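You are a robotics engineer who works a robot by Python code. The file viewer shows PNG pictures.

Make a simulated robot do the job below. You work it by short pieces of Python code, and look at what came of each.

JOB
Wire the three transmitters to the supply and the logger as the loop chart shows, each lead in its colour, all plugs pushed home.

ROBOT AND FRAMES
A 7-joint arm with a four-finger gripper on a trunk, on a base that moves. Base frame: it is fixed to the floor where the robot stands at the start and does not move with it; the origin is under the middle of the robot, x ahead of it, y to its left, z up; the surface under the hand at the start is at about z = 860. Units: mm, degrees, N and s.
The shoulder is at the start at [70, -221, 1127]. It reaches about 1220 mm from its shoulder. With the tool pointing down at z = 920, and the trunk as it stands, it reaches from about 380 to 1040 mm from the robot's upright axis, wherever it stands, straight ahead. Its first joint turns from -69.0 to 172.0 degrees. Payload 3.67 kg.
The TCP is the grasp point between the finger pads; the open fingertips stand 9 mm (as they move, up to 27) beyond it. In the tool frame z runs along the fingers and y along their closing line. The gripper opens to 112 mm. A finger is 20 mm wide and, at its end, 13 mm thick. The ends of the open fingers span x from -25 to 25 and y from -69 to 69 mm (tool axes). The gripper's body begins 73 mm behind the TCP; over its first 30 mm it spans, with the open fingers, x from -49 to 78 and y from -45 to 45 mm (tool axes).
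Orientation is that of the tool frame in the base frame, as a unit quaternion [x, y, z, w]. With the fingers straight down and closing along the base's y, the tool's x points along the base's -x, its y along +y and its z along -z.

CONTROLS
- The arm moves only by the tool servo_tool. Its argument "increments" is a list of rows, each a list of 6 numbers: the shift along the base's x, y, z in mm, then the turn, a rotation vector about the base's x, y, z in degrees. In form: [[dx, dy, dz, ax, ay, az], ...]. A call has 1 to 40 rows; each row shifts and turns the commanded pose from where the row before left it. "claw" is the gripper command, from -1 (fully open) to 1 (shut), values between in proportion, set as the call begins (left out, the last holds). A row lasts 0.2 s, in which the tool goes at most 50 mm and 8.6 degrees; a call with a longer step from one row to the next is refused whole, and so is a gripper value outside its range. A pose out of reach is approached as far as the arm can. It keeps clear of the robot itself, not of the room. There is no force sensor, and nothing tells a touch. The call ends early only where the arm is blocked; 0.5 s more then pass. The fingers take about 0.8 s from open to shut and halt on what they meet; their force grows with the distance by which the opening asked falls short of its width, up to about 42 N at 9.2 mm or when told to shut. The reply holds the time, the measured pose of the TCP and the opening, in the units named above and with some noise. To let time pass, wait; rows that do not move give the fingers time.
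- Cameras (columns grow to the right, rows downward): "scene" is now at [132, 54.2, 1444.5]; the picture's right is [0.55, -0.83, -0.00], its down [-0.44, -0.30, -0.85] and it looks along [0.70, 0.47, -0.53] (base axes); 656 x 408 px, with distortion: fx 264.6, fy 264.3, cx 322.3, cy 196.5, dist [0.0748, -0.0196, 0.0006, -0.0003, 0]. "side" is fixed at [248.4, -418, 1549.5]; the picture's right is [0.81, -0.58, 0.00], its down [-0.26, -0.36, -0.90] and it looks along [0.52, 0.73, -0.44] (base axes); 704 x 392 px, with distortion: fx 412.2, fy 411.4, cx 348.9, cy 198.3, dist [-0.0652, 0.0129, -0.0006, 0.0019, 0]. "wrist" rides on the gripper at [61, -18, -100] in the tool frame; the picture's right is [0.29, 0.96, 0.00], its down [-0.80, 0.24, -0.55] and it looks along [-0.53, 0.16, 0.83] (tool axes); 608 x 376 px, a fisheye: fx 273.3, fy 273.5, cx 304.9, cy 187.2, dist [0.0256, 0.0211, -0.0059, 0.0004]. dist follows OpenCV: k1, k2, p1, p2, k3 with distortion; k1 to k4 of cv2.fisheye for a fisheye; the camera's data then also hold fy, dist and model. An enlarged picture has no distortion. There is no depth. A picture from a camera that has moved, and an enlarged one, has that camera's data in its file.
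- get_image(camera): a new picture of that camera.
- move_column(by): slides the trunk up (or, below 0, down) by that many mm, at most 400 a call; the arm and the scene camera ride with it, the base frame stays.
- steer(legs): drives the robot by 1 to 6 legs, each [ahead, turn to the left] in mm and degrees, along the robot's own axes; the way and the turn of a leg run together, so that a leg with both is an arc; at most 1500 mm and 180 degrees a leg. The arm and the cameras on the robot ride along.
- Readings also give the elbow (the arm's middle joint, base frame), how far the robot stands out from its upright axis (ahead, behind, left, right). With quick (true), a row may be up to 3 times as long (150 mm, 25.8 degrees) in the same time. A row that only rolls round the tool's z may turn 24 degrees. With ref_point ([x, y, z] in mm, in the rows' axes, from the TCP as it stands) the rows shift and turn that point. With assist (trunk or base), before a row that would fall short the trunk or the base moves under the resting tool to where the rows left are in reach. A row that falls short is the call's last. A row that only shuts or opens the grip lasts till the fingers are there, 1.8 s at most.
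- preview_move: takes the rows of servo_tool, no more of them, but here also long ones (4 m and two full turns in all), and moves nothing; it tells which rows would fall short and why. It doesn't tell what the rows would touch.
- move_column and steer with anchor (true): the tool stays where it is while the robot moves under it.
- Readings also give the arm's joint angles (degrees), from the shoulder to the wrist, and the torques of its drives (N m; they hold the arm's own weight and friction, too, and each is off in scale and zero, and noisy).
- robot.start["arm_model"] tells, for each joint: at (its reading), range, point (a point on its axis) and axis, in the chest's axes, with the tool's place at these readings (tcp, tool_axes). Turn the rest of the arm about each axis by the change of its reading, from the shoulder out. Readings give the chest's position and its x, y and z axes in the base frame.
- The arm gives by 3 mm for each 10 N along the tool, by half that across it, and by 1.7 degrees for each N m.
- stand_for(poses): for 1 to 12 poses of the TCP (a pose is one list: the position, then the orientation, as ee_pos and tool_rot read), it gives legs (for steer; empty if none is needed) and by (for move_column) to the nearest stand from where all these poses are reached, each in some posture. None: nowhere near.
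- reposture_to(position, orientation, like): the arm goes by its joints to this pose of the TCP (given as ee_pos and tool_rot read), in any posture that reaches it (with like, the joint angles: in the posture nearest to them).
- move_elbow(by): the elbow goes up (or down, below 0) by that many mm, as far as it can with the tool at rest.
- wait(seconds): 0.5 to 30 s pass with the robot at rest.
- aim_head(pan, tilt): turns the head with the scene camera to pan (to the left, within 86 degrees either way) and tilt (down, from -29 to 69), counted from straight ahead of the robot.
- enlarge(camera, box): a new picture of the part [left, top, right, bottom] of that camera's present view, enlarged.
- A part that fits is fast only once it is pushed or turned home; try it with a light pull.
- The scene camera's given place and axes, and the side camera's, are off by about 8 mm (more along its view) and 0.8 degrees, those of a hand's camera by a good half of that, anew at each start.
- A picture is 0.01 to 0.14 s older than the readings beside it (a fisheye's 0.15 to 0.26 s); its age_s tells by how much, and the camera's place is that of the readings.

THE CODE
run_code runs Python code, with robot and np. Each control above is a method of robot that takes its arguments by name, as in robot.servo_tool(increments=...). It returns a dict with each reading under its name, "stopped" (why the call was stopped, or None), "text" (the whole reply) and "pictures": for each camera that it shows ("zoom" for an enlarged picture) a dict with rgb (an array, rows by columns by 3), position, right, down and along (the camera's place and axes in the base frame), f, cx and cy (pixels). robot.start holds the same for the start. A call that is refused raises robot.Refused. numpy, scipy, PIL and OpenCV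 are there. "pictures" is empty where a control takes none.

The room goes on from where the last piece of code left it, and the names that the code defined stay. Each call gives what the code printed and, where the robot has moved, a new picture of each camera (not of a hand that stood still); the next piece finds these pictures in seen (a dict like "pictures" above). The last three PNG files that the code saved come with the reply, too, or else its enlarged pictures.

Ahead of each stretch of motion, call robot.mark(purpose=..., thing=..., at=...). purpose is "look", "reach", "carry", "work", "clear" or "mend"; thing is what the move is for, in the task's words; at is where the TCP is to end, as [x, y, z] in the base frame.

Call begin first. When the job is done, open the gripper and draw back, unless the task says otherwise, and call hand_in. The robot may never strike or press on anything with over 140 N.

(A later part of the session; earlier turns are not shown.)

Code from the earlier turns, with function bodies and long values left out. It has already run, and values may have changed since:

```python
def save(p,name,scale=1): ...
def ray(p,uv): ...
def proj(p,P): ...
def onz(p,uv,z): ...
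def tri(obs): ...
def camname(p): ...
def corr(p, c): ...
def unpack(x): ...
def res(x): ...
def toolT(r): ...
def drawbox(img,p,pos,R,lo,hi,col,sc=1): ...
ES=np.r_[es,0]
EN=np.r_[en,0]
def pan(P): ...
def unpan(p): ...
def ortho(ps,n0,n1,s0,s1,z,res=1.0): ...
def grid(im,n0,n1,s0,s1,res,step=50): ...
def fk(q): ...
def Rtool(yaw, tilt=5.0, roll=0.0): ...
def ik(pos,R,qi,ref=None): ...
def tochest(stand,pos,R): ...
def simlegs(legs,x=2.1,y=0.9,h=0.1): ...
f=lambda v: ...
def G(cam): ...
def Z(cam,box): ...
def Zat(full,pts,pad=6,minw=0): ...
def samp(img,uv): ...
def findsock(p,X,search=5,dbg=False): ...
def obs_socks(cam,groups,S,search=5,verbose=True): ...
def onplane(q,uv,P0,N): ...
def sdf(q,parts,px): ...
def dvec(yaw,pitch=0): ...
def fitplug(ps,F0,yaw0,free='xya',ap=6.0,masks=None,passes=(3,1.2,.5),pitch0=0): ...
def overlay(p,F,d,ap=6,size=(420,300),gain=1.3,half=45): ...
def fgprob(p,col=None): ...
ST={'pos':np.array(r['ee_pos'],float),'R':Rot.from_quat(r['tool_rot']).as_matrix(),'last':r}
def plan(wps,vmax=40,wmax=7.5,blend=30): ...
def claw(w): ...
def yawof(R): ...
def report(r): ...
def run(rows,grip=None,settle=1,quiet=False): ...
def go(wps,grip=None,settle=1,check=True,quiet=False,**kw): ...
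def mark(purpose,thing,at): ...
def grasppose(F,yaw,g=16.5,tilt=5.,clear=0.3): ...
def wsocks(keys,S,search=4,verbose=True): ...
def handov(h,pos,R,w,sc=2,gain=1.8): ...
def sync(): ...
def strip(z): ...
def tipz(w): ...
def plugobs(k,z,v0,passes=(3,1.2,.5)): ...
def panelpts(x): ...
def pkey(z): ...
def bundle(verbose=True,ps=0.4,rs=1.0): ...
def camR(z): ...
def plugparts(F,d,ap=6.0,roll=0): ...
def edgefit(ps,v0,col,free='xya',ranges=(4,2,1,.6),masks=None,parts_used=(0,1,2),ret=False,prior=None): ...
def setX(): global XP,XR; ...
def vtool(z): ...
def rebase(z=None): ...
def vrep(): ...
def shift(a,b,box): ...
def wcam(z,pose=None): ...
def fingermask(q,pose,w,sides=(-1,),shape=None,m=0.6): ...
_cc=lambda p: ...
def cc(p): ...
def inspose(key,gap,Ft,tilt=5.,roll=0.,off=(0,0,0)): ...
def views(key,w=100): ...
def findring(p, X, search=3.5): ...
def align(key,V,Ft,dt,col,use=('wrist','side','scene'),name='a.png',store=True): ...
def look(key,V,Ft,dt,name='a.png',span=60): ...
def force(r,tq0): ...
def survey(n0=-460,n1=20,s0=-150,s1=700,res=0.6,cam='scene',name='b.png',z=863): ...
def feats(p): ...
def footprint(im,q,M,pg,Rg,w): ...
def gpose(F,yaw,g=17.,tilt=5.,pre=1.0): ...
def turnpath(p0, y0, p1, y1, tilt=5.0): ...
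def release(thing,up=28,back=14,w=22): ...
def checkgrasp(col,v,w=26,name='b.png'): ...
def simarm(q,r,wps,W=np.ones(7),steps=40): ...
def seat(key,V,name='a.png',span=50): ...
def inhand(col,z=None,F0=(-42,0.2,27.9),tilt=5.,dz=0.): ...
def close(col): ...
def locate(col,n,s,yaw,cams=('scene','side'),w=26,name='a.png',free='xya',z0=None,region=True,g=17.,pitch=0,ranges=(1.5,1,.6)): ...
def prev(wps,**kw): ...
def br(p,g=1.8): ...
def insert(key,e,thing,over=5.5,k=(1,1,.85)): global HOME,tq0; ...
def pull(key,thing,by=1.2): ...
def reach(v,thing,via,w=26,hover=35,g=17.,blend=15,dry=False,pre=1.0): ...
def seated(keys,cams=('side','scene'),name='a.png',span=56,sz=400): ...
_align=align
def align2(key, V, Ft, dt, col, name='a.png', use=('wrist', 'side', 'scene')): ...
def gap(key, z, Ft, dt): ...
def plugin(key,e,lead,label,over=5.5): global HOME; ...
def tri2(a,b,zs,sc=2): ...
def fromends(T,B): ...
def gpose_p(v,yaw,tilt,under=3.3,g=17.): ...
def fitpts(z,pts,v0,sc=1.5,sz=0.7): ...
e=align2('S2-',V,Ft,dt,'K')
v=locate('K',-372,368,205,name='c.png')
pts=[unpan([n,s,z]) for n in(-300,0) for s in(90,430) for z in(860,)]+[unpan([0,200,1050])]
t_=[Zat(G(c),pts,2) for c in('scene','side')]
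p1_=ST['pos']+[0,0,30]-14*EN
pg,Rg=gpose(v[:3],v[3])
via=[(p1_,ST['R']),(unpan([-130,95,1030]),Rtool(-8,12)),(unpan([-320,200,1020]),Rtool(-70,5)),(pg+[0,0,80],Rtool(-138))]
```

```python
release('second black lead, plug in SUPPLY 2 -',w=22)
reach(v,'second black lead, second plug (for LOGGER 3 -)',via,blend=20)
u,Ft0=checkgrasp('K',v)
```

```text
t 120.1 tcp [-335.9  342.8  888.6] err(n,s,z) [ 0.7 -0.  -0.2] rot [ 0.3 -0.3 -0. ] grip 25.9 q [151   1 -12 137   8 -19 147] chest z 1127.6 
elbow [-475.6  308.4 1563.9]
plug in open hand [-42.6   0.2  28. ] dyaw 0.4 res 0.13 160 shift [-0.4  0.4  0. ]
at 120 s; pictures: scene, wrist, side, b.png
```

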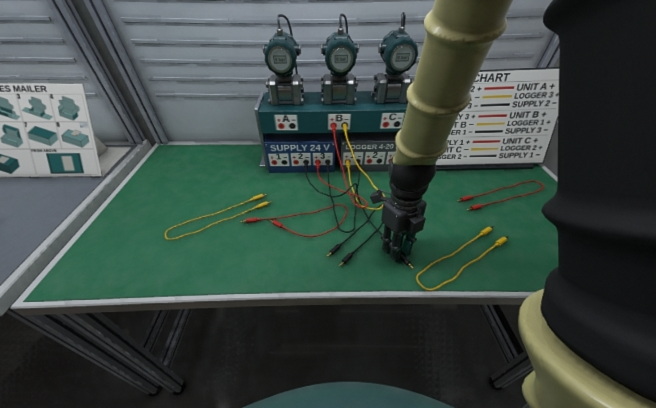

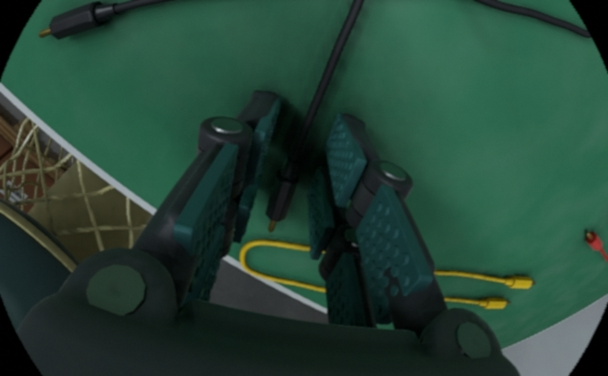

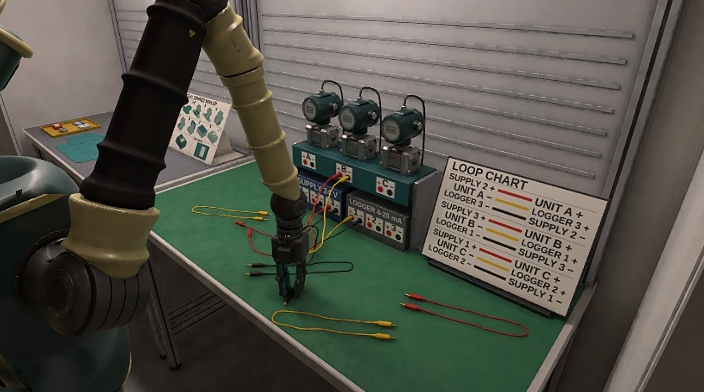

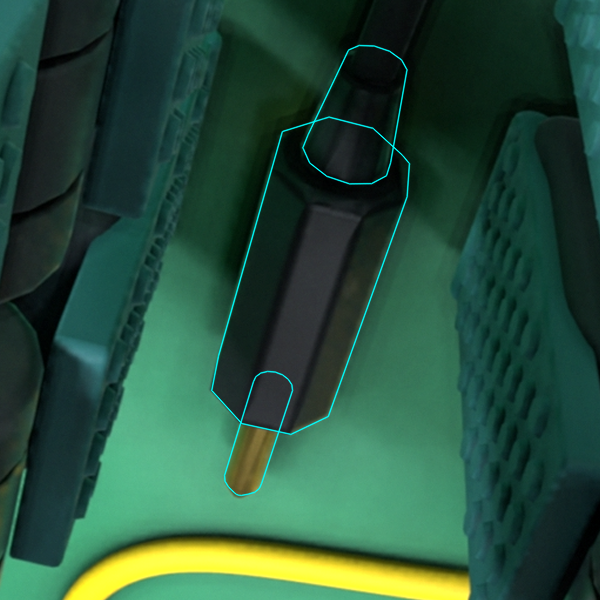

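```python
Ft,dt=close('K')
pp,Rp=inspose('L3-',9,Ft)
mark('carry','second black lead, plug to LOGGER 3 -',pp)
wps=[(ST['pos']+[0,0,35]+8*ES,Rtool(-143)),(unpan([-270,425,950]),Rtool(-85)),(unpan([-160,440,945]),Rtool(-20)),(pp-25*EN,Rp),(pp,Rp)]
print(prev(wps,vmax=30,blend=22),simarm(ST['last']['joint angles'],ST['last'],wps)[-1])
r=go(wps,settle=2,vmax=30,blend=22)
V=views('L3-');e=align2('L3-',V,Ft,dt,'K')
_=survey(s0=-120,s1=600,res=.55)
```

```text
t 120.9 tcp [-337.   344.6  888. ] err(n,s,z) [-0.4  1.8 -0.8] rot [ 0.3 -0.1 -0. ] grip 12.1 q [151   1 -12 137   8 -19 147] chest z 1127.5 
in hand F [-44.28, 0.66, 28.17] yaw 0.32 res 0.05 50
(23, 'every row is in reach') (array([146.,  39.,   5., 104., -52., -45.,  35.]), array([-420.,  608., 1444.]))
t 126.0 tcp [-64.5 430.1 926. ] err(n,s,z) [ 1.2  1.  -2.5] rot [-0.1 -0.3  0. ] grip 12.1 q [146  39   5 104 -53 -45  35] chest z 1128.5 
wrist: sock [-0.  -0.8  2.1] ring 60 n 19 res 0.04 | side: unused (47) | scene: unused (13)
tip - socket (n,s,z) [-9.86, 1.49, -1.17] vs commanded [-0.9  1.6 -1.2] resid [0.  0.1]
at 126 s; pictures: scene, wrist, side, c.png, a.png, b.png
```

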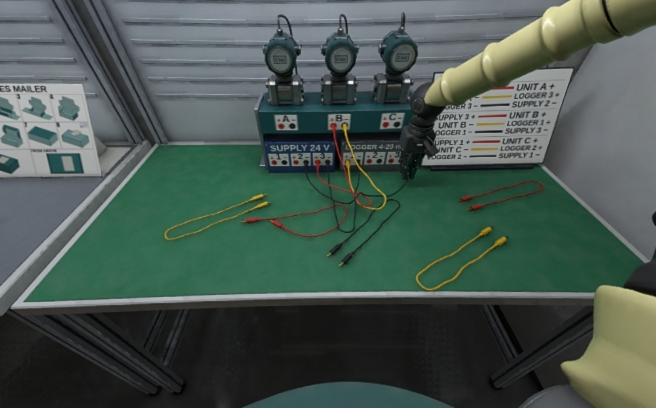

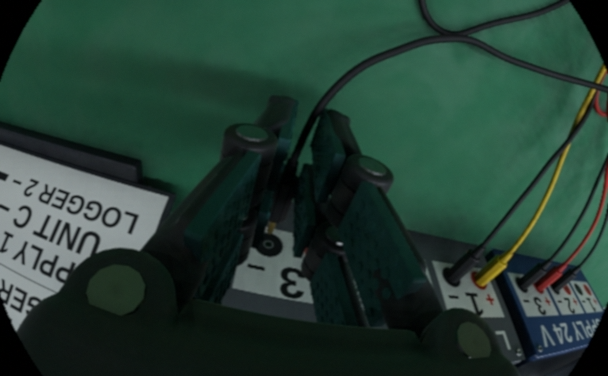

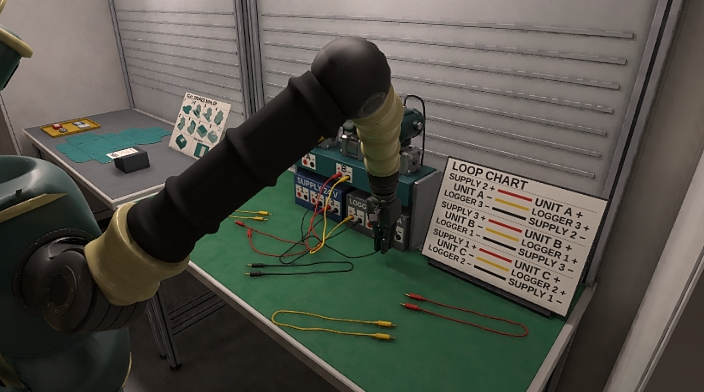

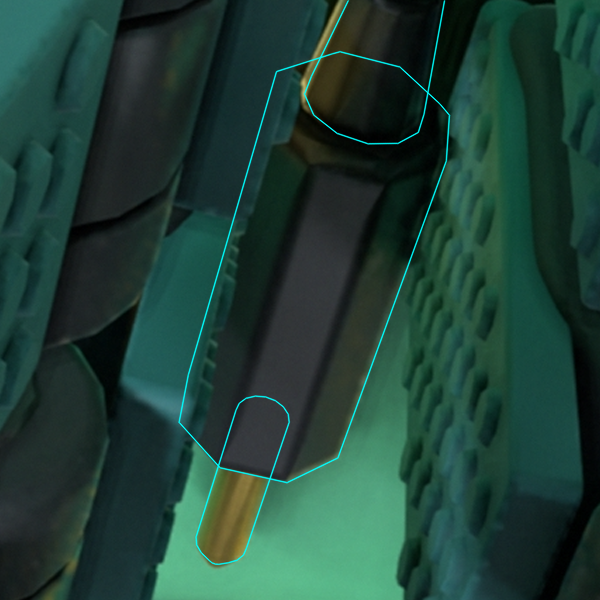

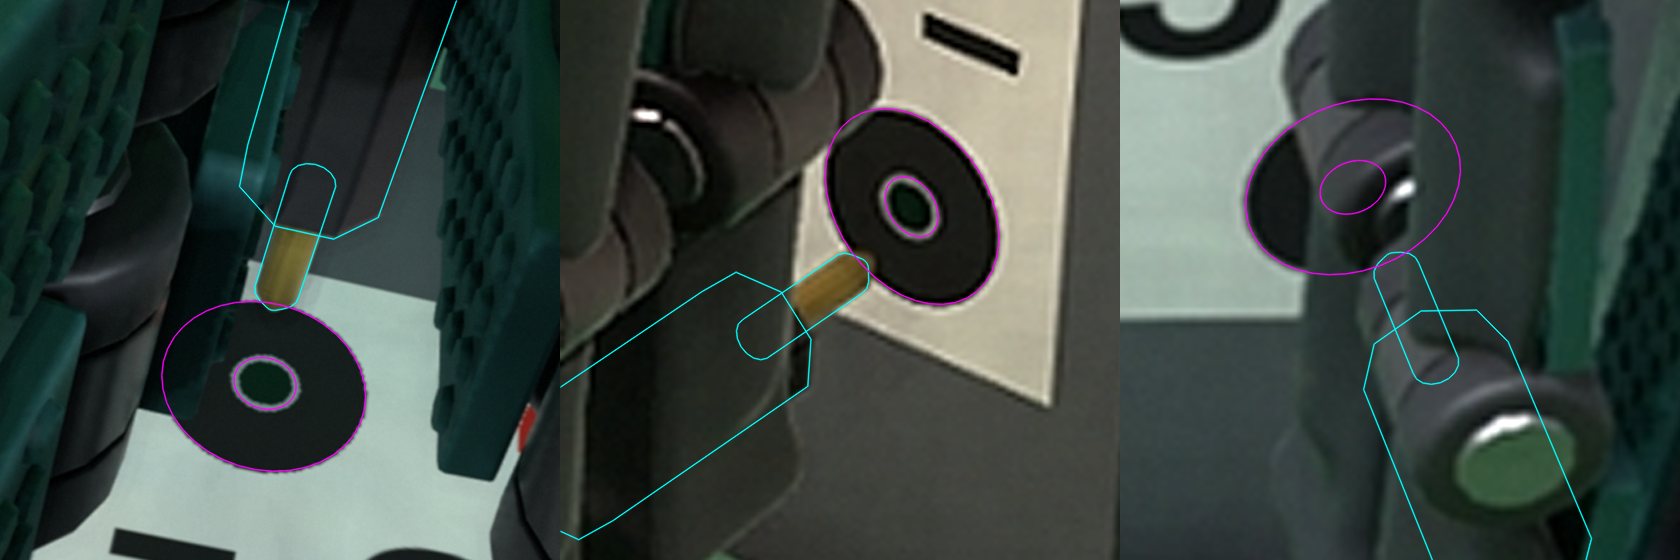

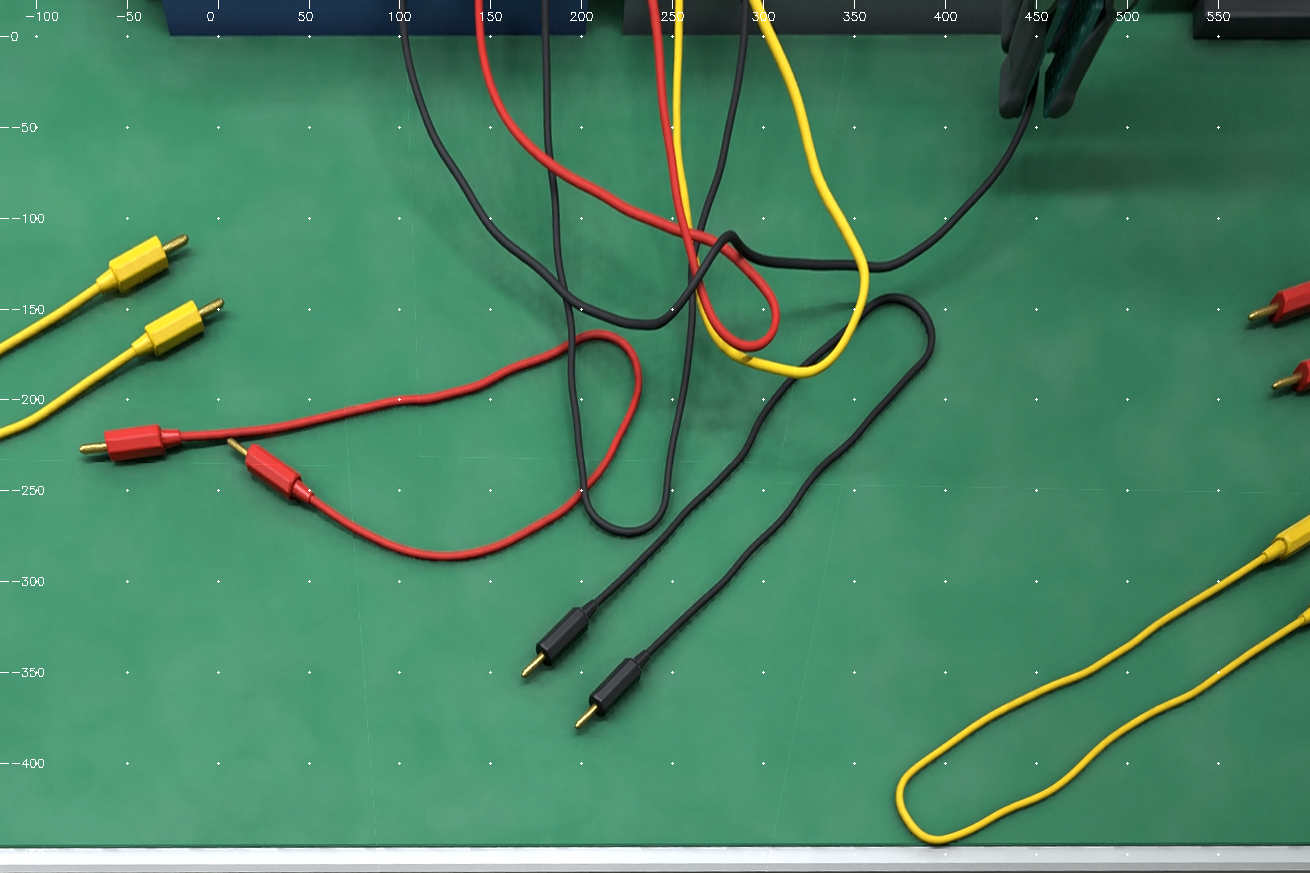

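```python
e=_align('L3-',V,Ft,dt,'K',use=('wrist','side'))
```

```text
wrist: sock [-0.  -0.8  2.1] ring 60 n 19 res 0.04 | side: sock [-0.  -0.2 -0.1] ring 47 n 29 res 0.07 | scene: unused (13)
tip - socket (n,s,z) [-9.85, 1.5, -1.1] vs commanded [-0.9  1.6 -1.1] resid [-0.1  0.5 -0.7  1. ]
at 126 s; pictures: a.png
```

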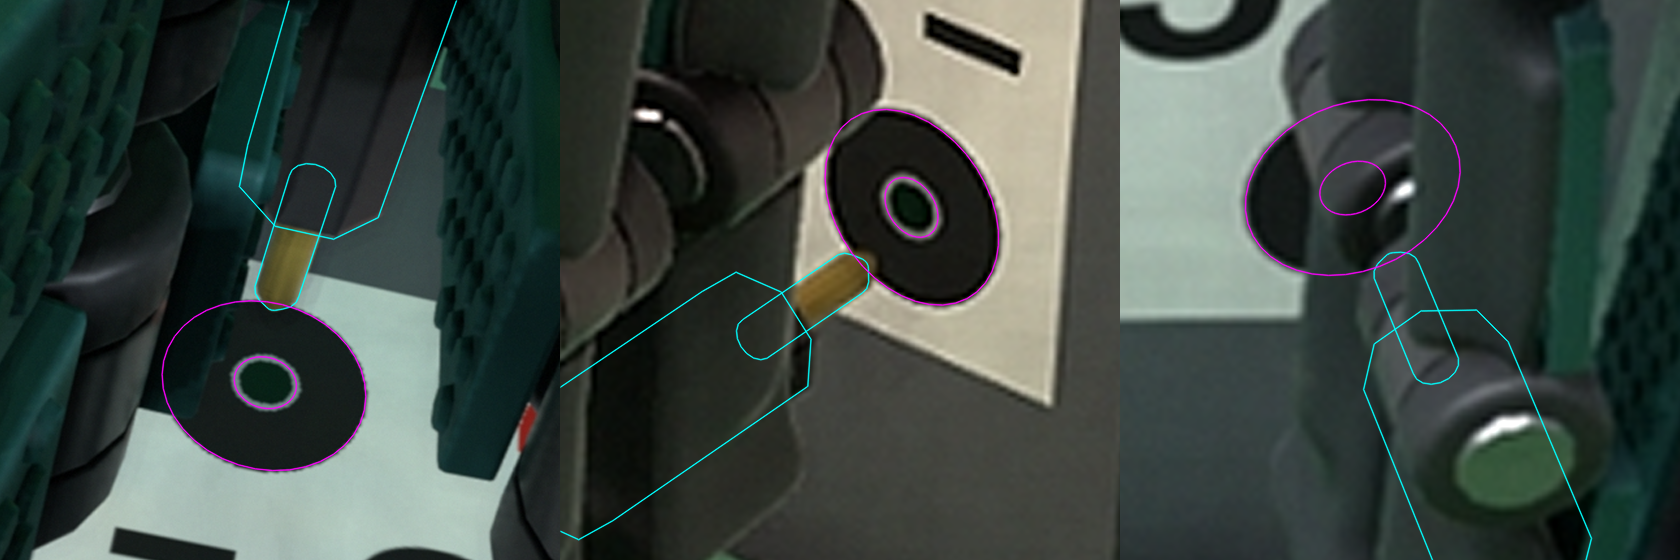

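```python
e=np.array([-9.6,1.35,-1.25])
plugin('L3-',e,'second black lead','LOGGER 3 -')
v=locate('K',-369,208,137,name='c.png')
_=survey(s0=-220,s1=680,res=.62)
```

```text
t 127.9 tcp [-40.9 427.4 928.3] err(n,s,z) [-6.  -0.3 -1.3] rot [-0.4  0.6 -0.4] grip 12.1 q [143  38   8  99 -50 -47  33] chest z 1127.3 
force [13.  -1.2  4.5] gap 0.25
t 128.6 tcp [-41.1 427.4 927.8] err(n,s,z) [ 0.1 -0.3 -1.8] rot [-0.1  0.1 -0.3] grip 12.1 q [143  39   8 100 -52 -47  34] chest z 1127.0 
force [-2.3 -2.4  3.1] gap 0.27
plug [-369.7  207.9  865.6] yaw 134.9 pitch 0.0 roll 0.0 res 0.17 | each [([-369.6, 208.0], 134.6), ([-369.8, 208.0], 135.6)]
at 129 s; pictures: scene, wrist, side, a.png, c.png, b.png
```

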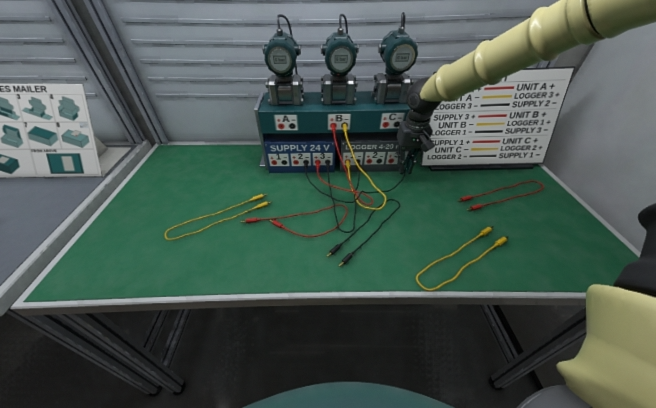

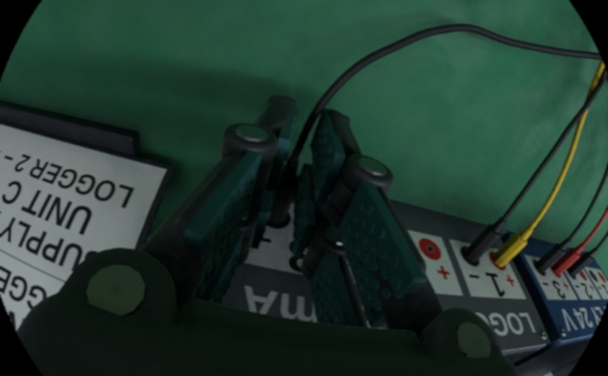

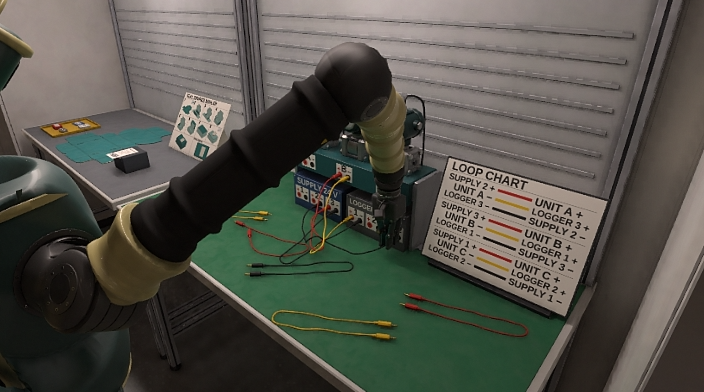

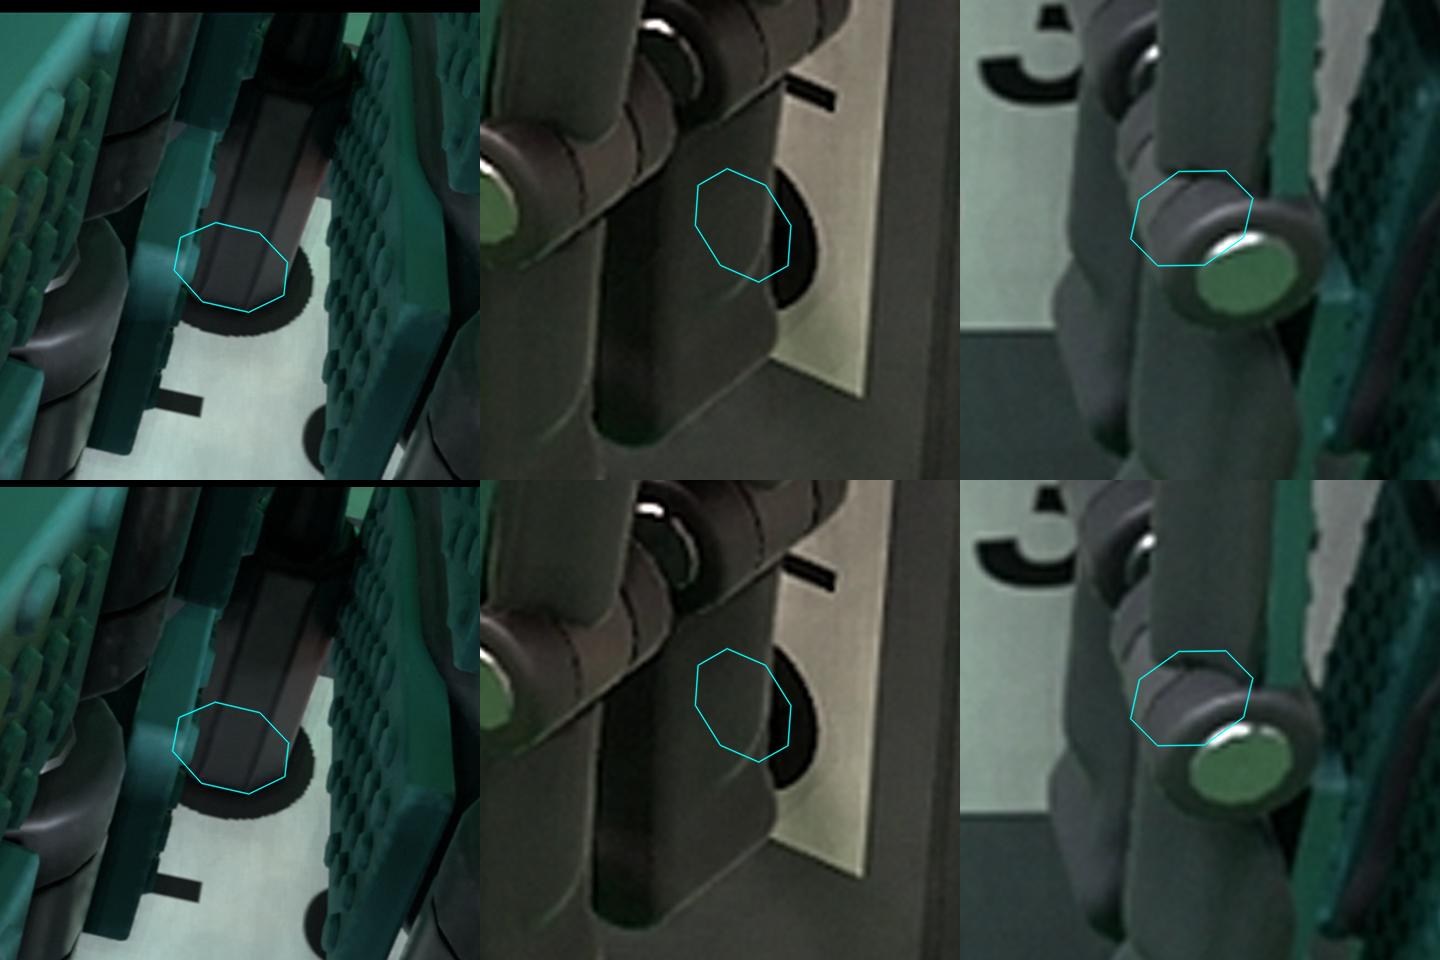

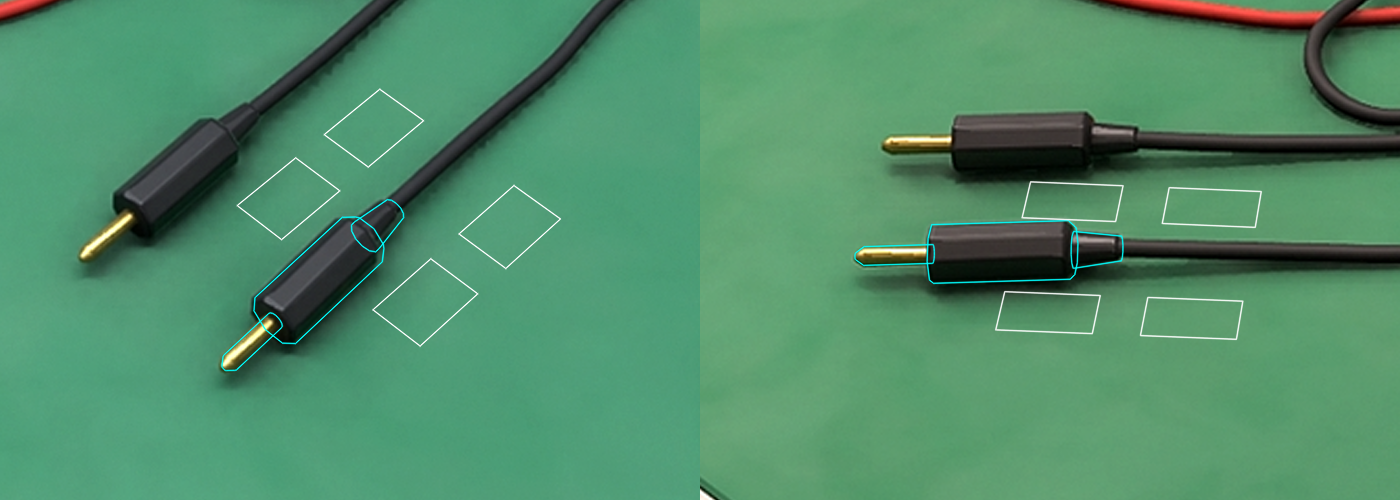

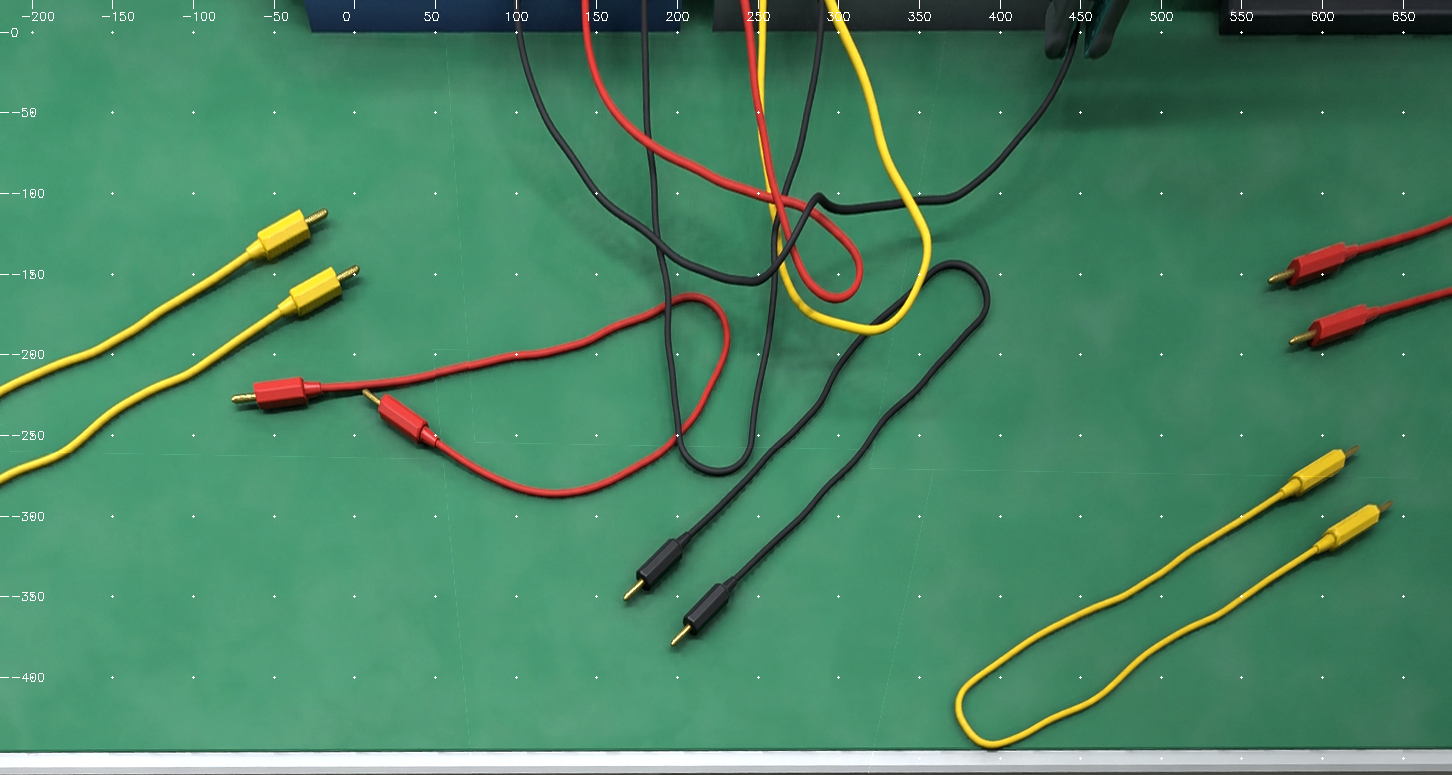

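```python
v=locate('K',-343,178,135,name='a.png')
pg,Rg=gpose(v[:3],v[3])
p1_=ST['pos']+[0,0,28]-14*EN
via=[(p1_,ST['R']),(unpan([-150,430,1000]),Rtool(15)),(unpan([-290,330,1005]),Rtool(80)),(pg+[0,0,75],Rtool(128))]
release('second black lead, plug in LOGGER 3 -',w=23)
reach(v,'third black lead, first plug (for LOGGER 2 -)',via,blend=20)
u,Ft0=checkgrasp('K',v)
```

```text
plug [-341.8  179.   865.6] yaw 134.1 pitch 0.0 roll 0.0 res 0.12 | each [([-341.4, 179.2], 134.3), ([-341.8, 178.9], 134.2)]
t 136.1 tcp [-309.6  211.4  889.1] err(n,s,z) [1.4 0.6 0.3] rot [-0.2 -0.1 -0.1] grip 25.9 q [136  41  31 131 -71 -49 -54] chest z 1127.6 
elbow [-378.2  601.1 1402.4]
plug in open hand [-42.    1.3  28. ] dyaw 0.3 res 0.12 164 shift [-1.   0.9  0. ]
at 136 s; pictures: scene, wrist, side, a.png, b.png
```

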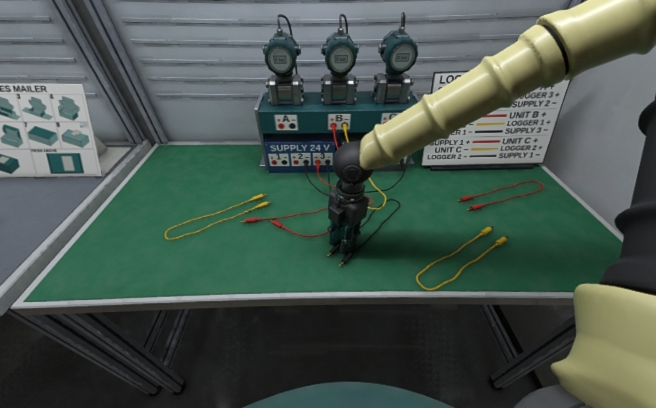

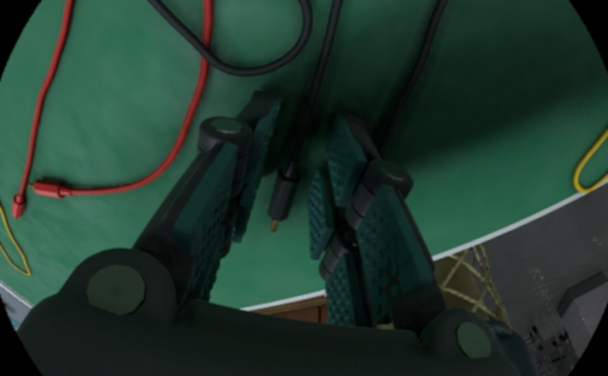

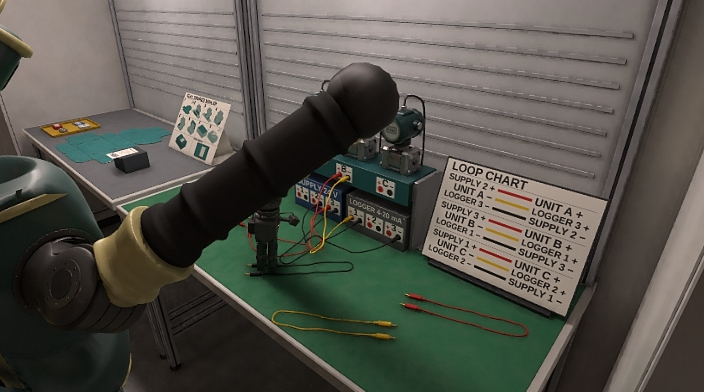

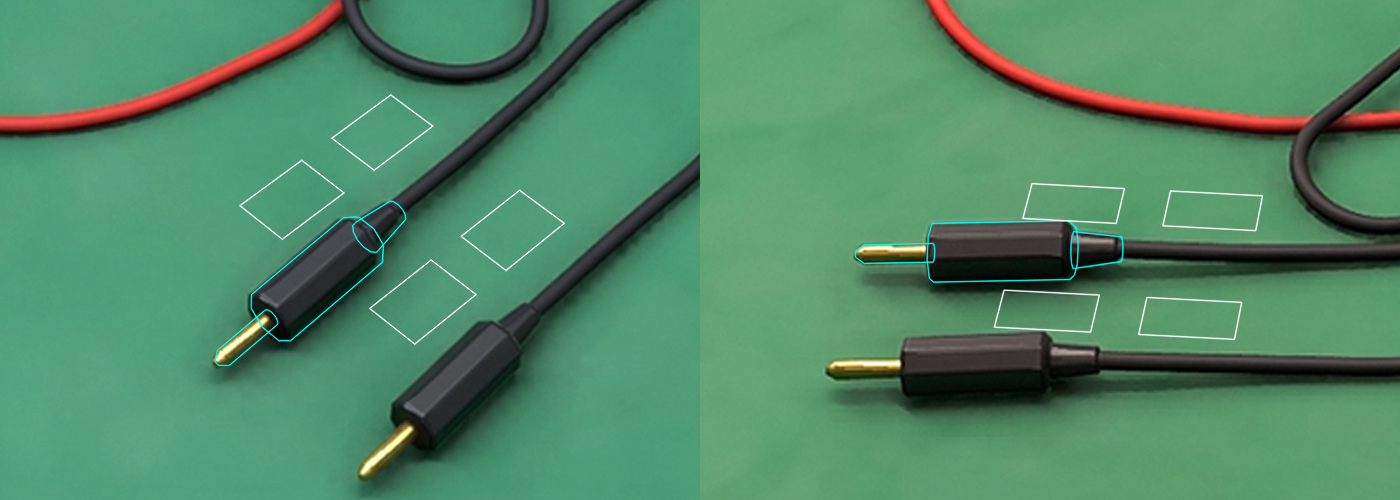

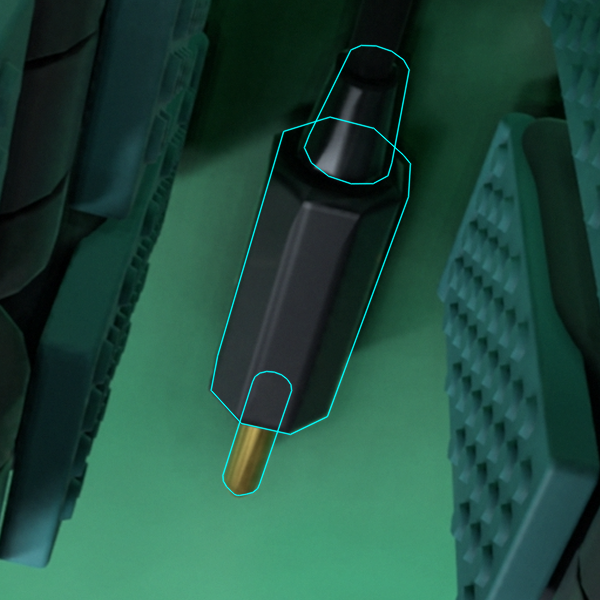

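```python
Ft,dt=close('K')
pp,Rp=inspose('L2-',9,Ft)
mark('carry','third black lead, plug to LOGGER 2 -',pp)
wps=[(ST['pos']+[0,0,45]-8*EN,Rtool(126)),(unpan([-335,260,1010]),Rtool(70)),(unpan([-265,385,1005]),Rtool(8))]
r=go(wps,settle=1,vmax=30,blend=22)
_=survey(s0=-20,s1=700,res=.55)
_=survey(n0=-460,s0=50,s1=700,res=.5,cam='side',name='a.png')
```

```text
t 136.9 tcp [-310.4  209.5  887.9] err(n,s,z) [ 0.6 -1.3 -0.9] rot [ 0.2 -0.3  0.2] grip 12.1 q [136  41  31 131 -71 -48 -54] chest z 1127.5 
in hand F [-42.7, 0.17, 28.03] yaw 0.38 res 0.08 51
t 141.4 tcp [-264.9  384.2 1005. ] err(n,s,z) [ 0.1 -0.8 -0. ] rot [-0.2 -0.1 -0.1] grip 12.7 q [169  36  -2 131 -55 -43  40] chest z 1127.5
at 141 s; pictures: scene, wrist, side, c.png, b.png, a.png
```

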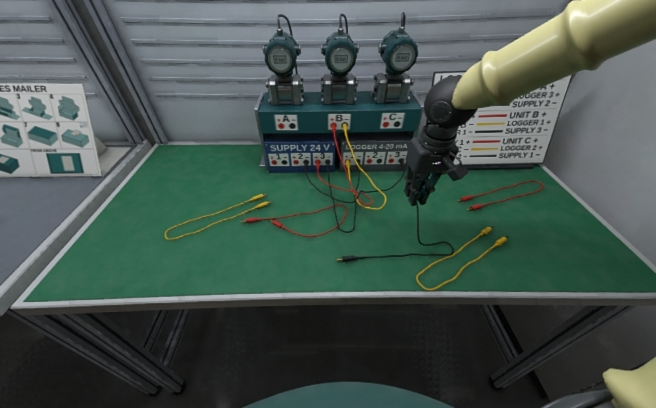

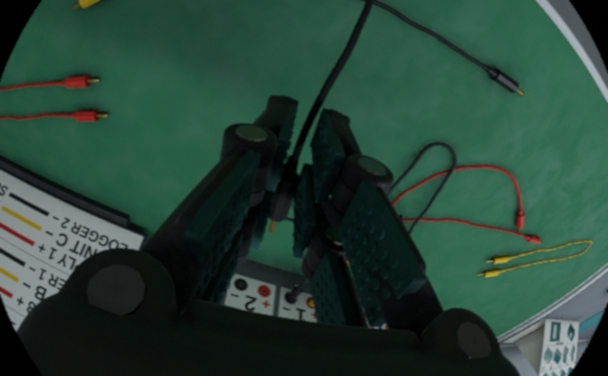

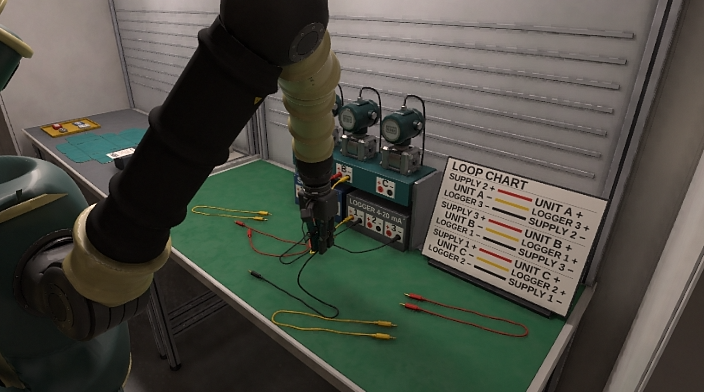

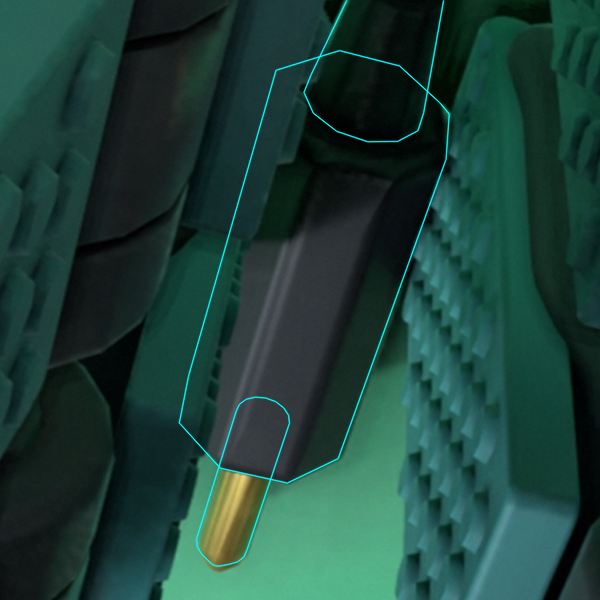

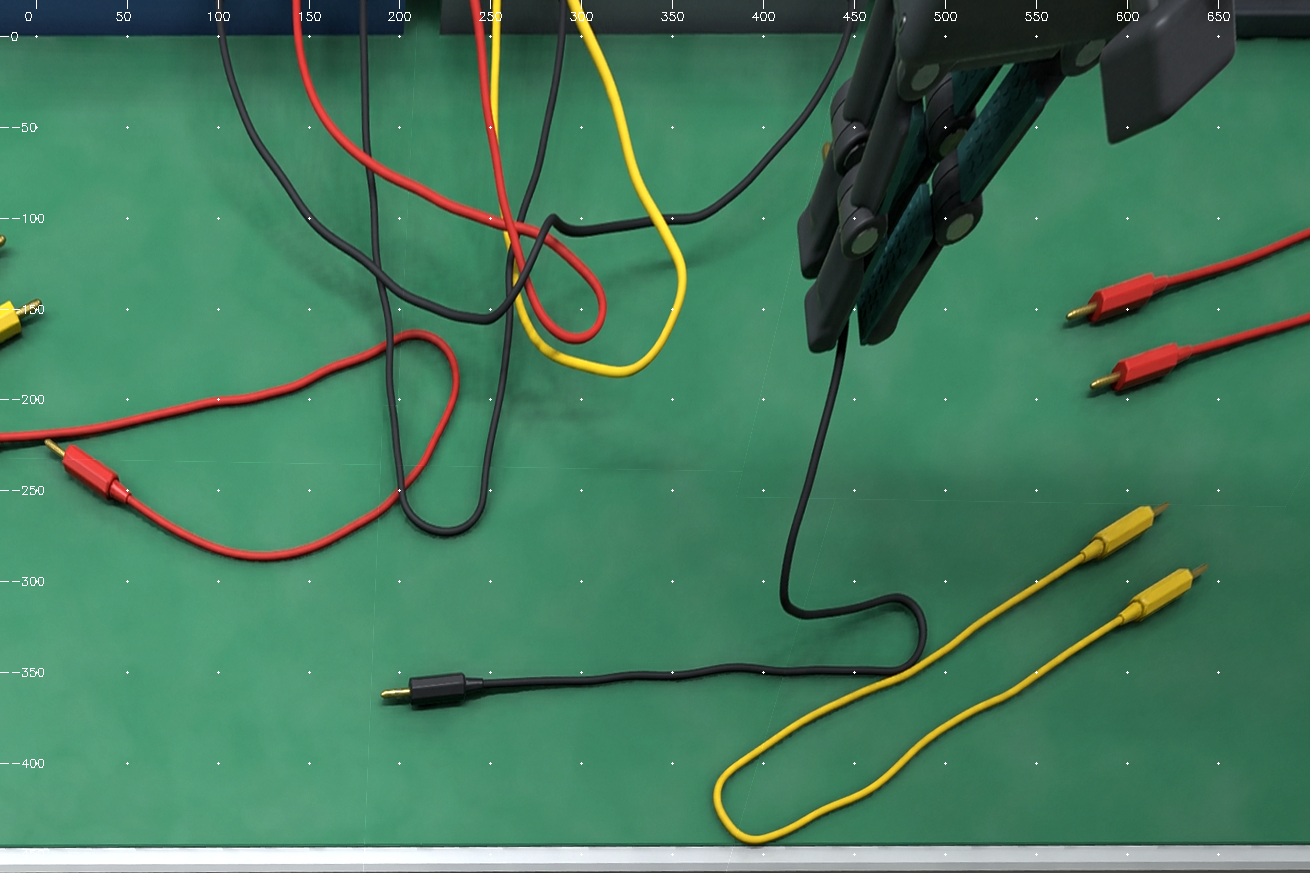

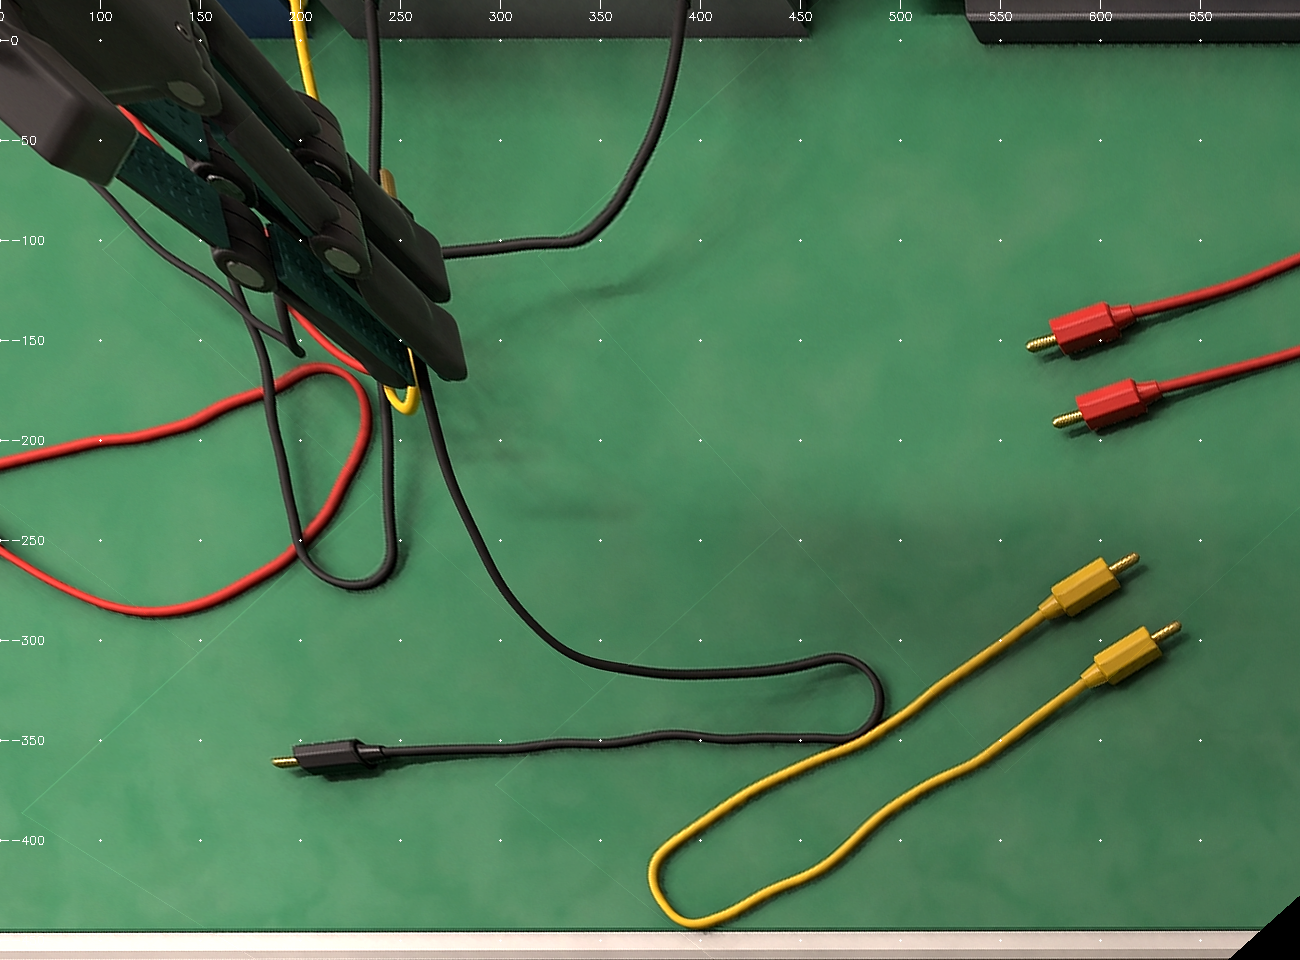

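```python
wps=[(unpan([-180,388,985]),Rp),(pp-48*EN+[0,0,20]+8*ES,Rp),(pp-16*EN,Rp),(pp,Rp)]
r=go(wps,settle=2,vmax=30,blend=18)
V=views('L2-');e=_align('L2-',V,Ft,dt,'K',use=('wrist','side'))
```

```text
t 143.6 tcp [-64.  354.3 925.7] err(n,s,z) [ 0.3 -0.3 -2.8] rot [-0.1 -0.2  0.2] grip 12.7 q [142  33   9 104 -50 -43  40] chest z 1128.0 
wrist: sock [0.  0.5 3.1] ring 54 n 29 res 0.04 | side: sock [-0.  -0.1 -0. ] ring 47 n 25 res 0.09 | scene: unused (1)
tip - socket (n,s,z) [-10.42, -0.82, -1.43] vs commanded [-1.4 -0.7 -1.4] resid [ 0.1 -0.2  0.4 -0.6]
at 144 s; pictures: scene, wrist, side, a.png
```

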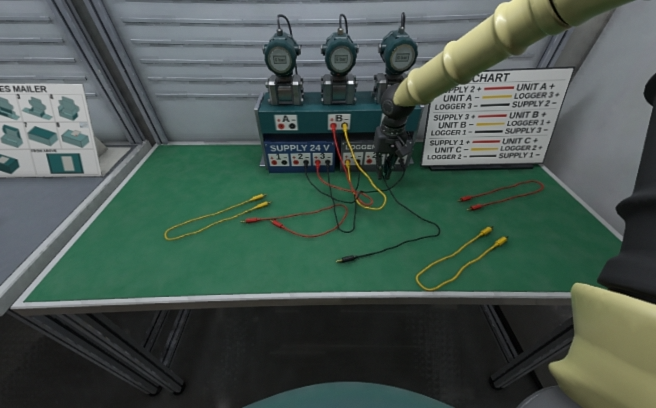

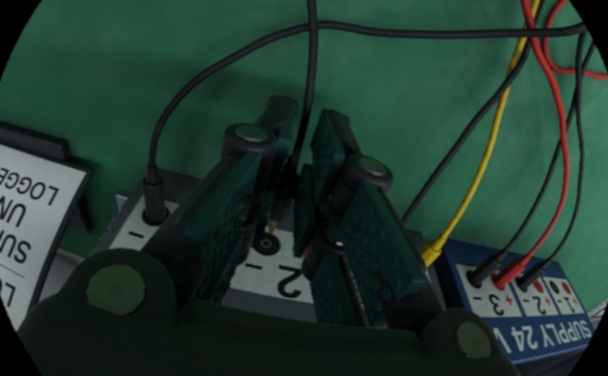

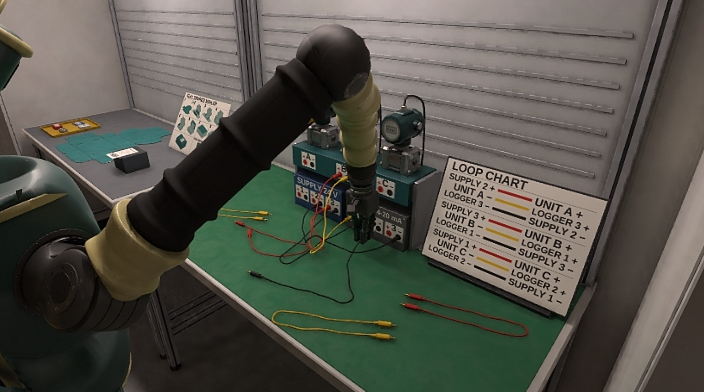

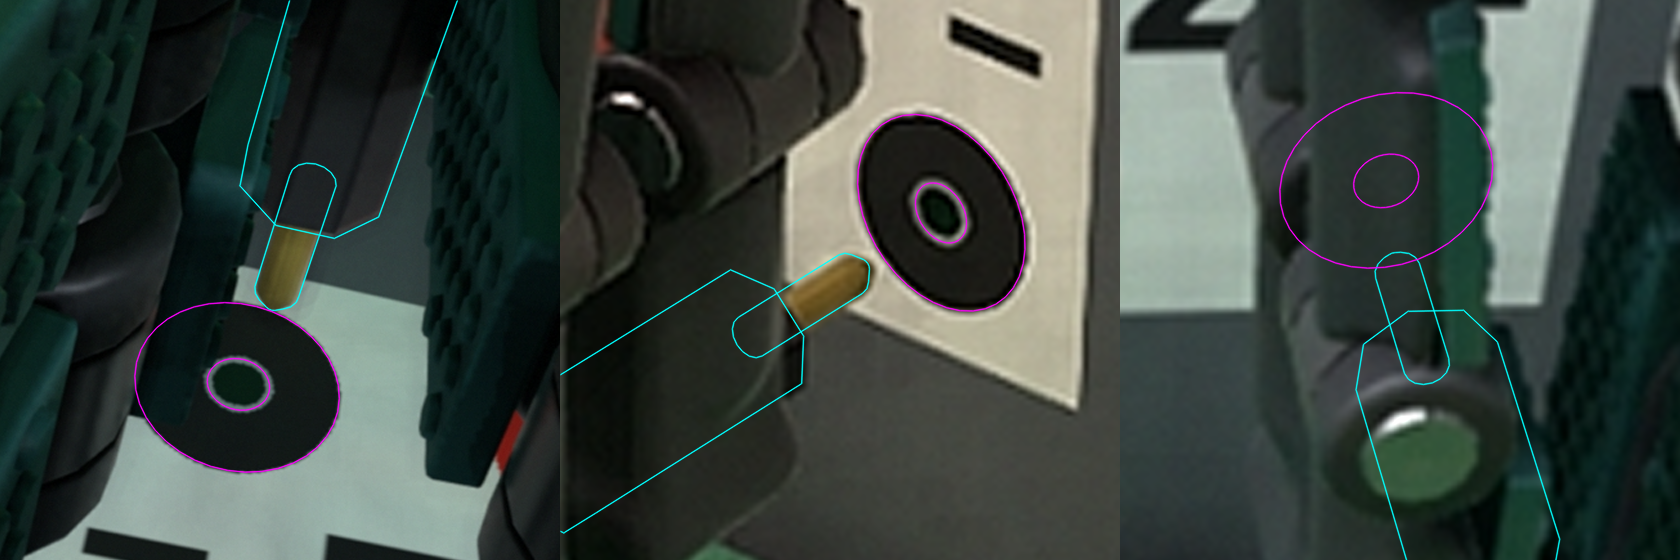

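```python
plugin('L2-',e,'third black lead','LOGGER 2 -')
_=survey(s0=-220,s1=680,res=.62)
```

```text
t 145.5 tcp [-37.5 355.3 927.9] err(n,s,z) [-4.4 -0.1 -1.8] rot [-0.4  0.8  0.2] grip 12.0 q [140  33  11  99 -48 -46  37] chest z 1127.4 
force [14.6  1.5  6.3] gap -0.03
t 146.2 tcp [-38.7 355.3 927.8] err(n,s,z) [ 1.  -0.1 -1.9] rot [-0.   0.1  0.2] grip 12.0 q [140  33  11 100 -49 -45  38] chest z 1127.8 
force [-1.8 -0.3  4.6] gap 0.1
at 146 s; pictures: scene, wrist, side, a.png, b.png
```

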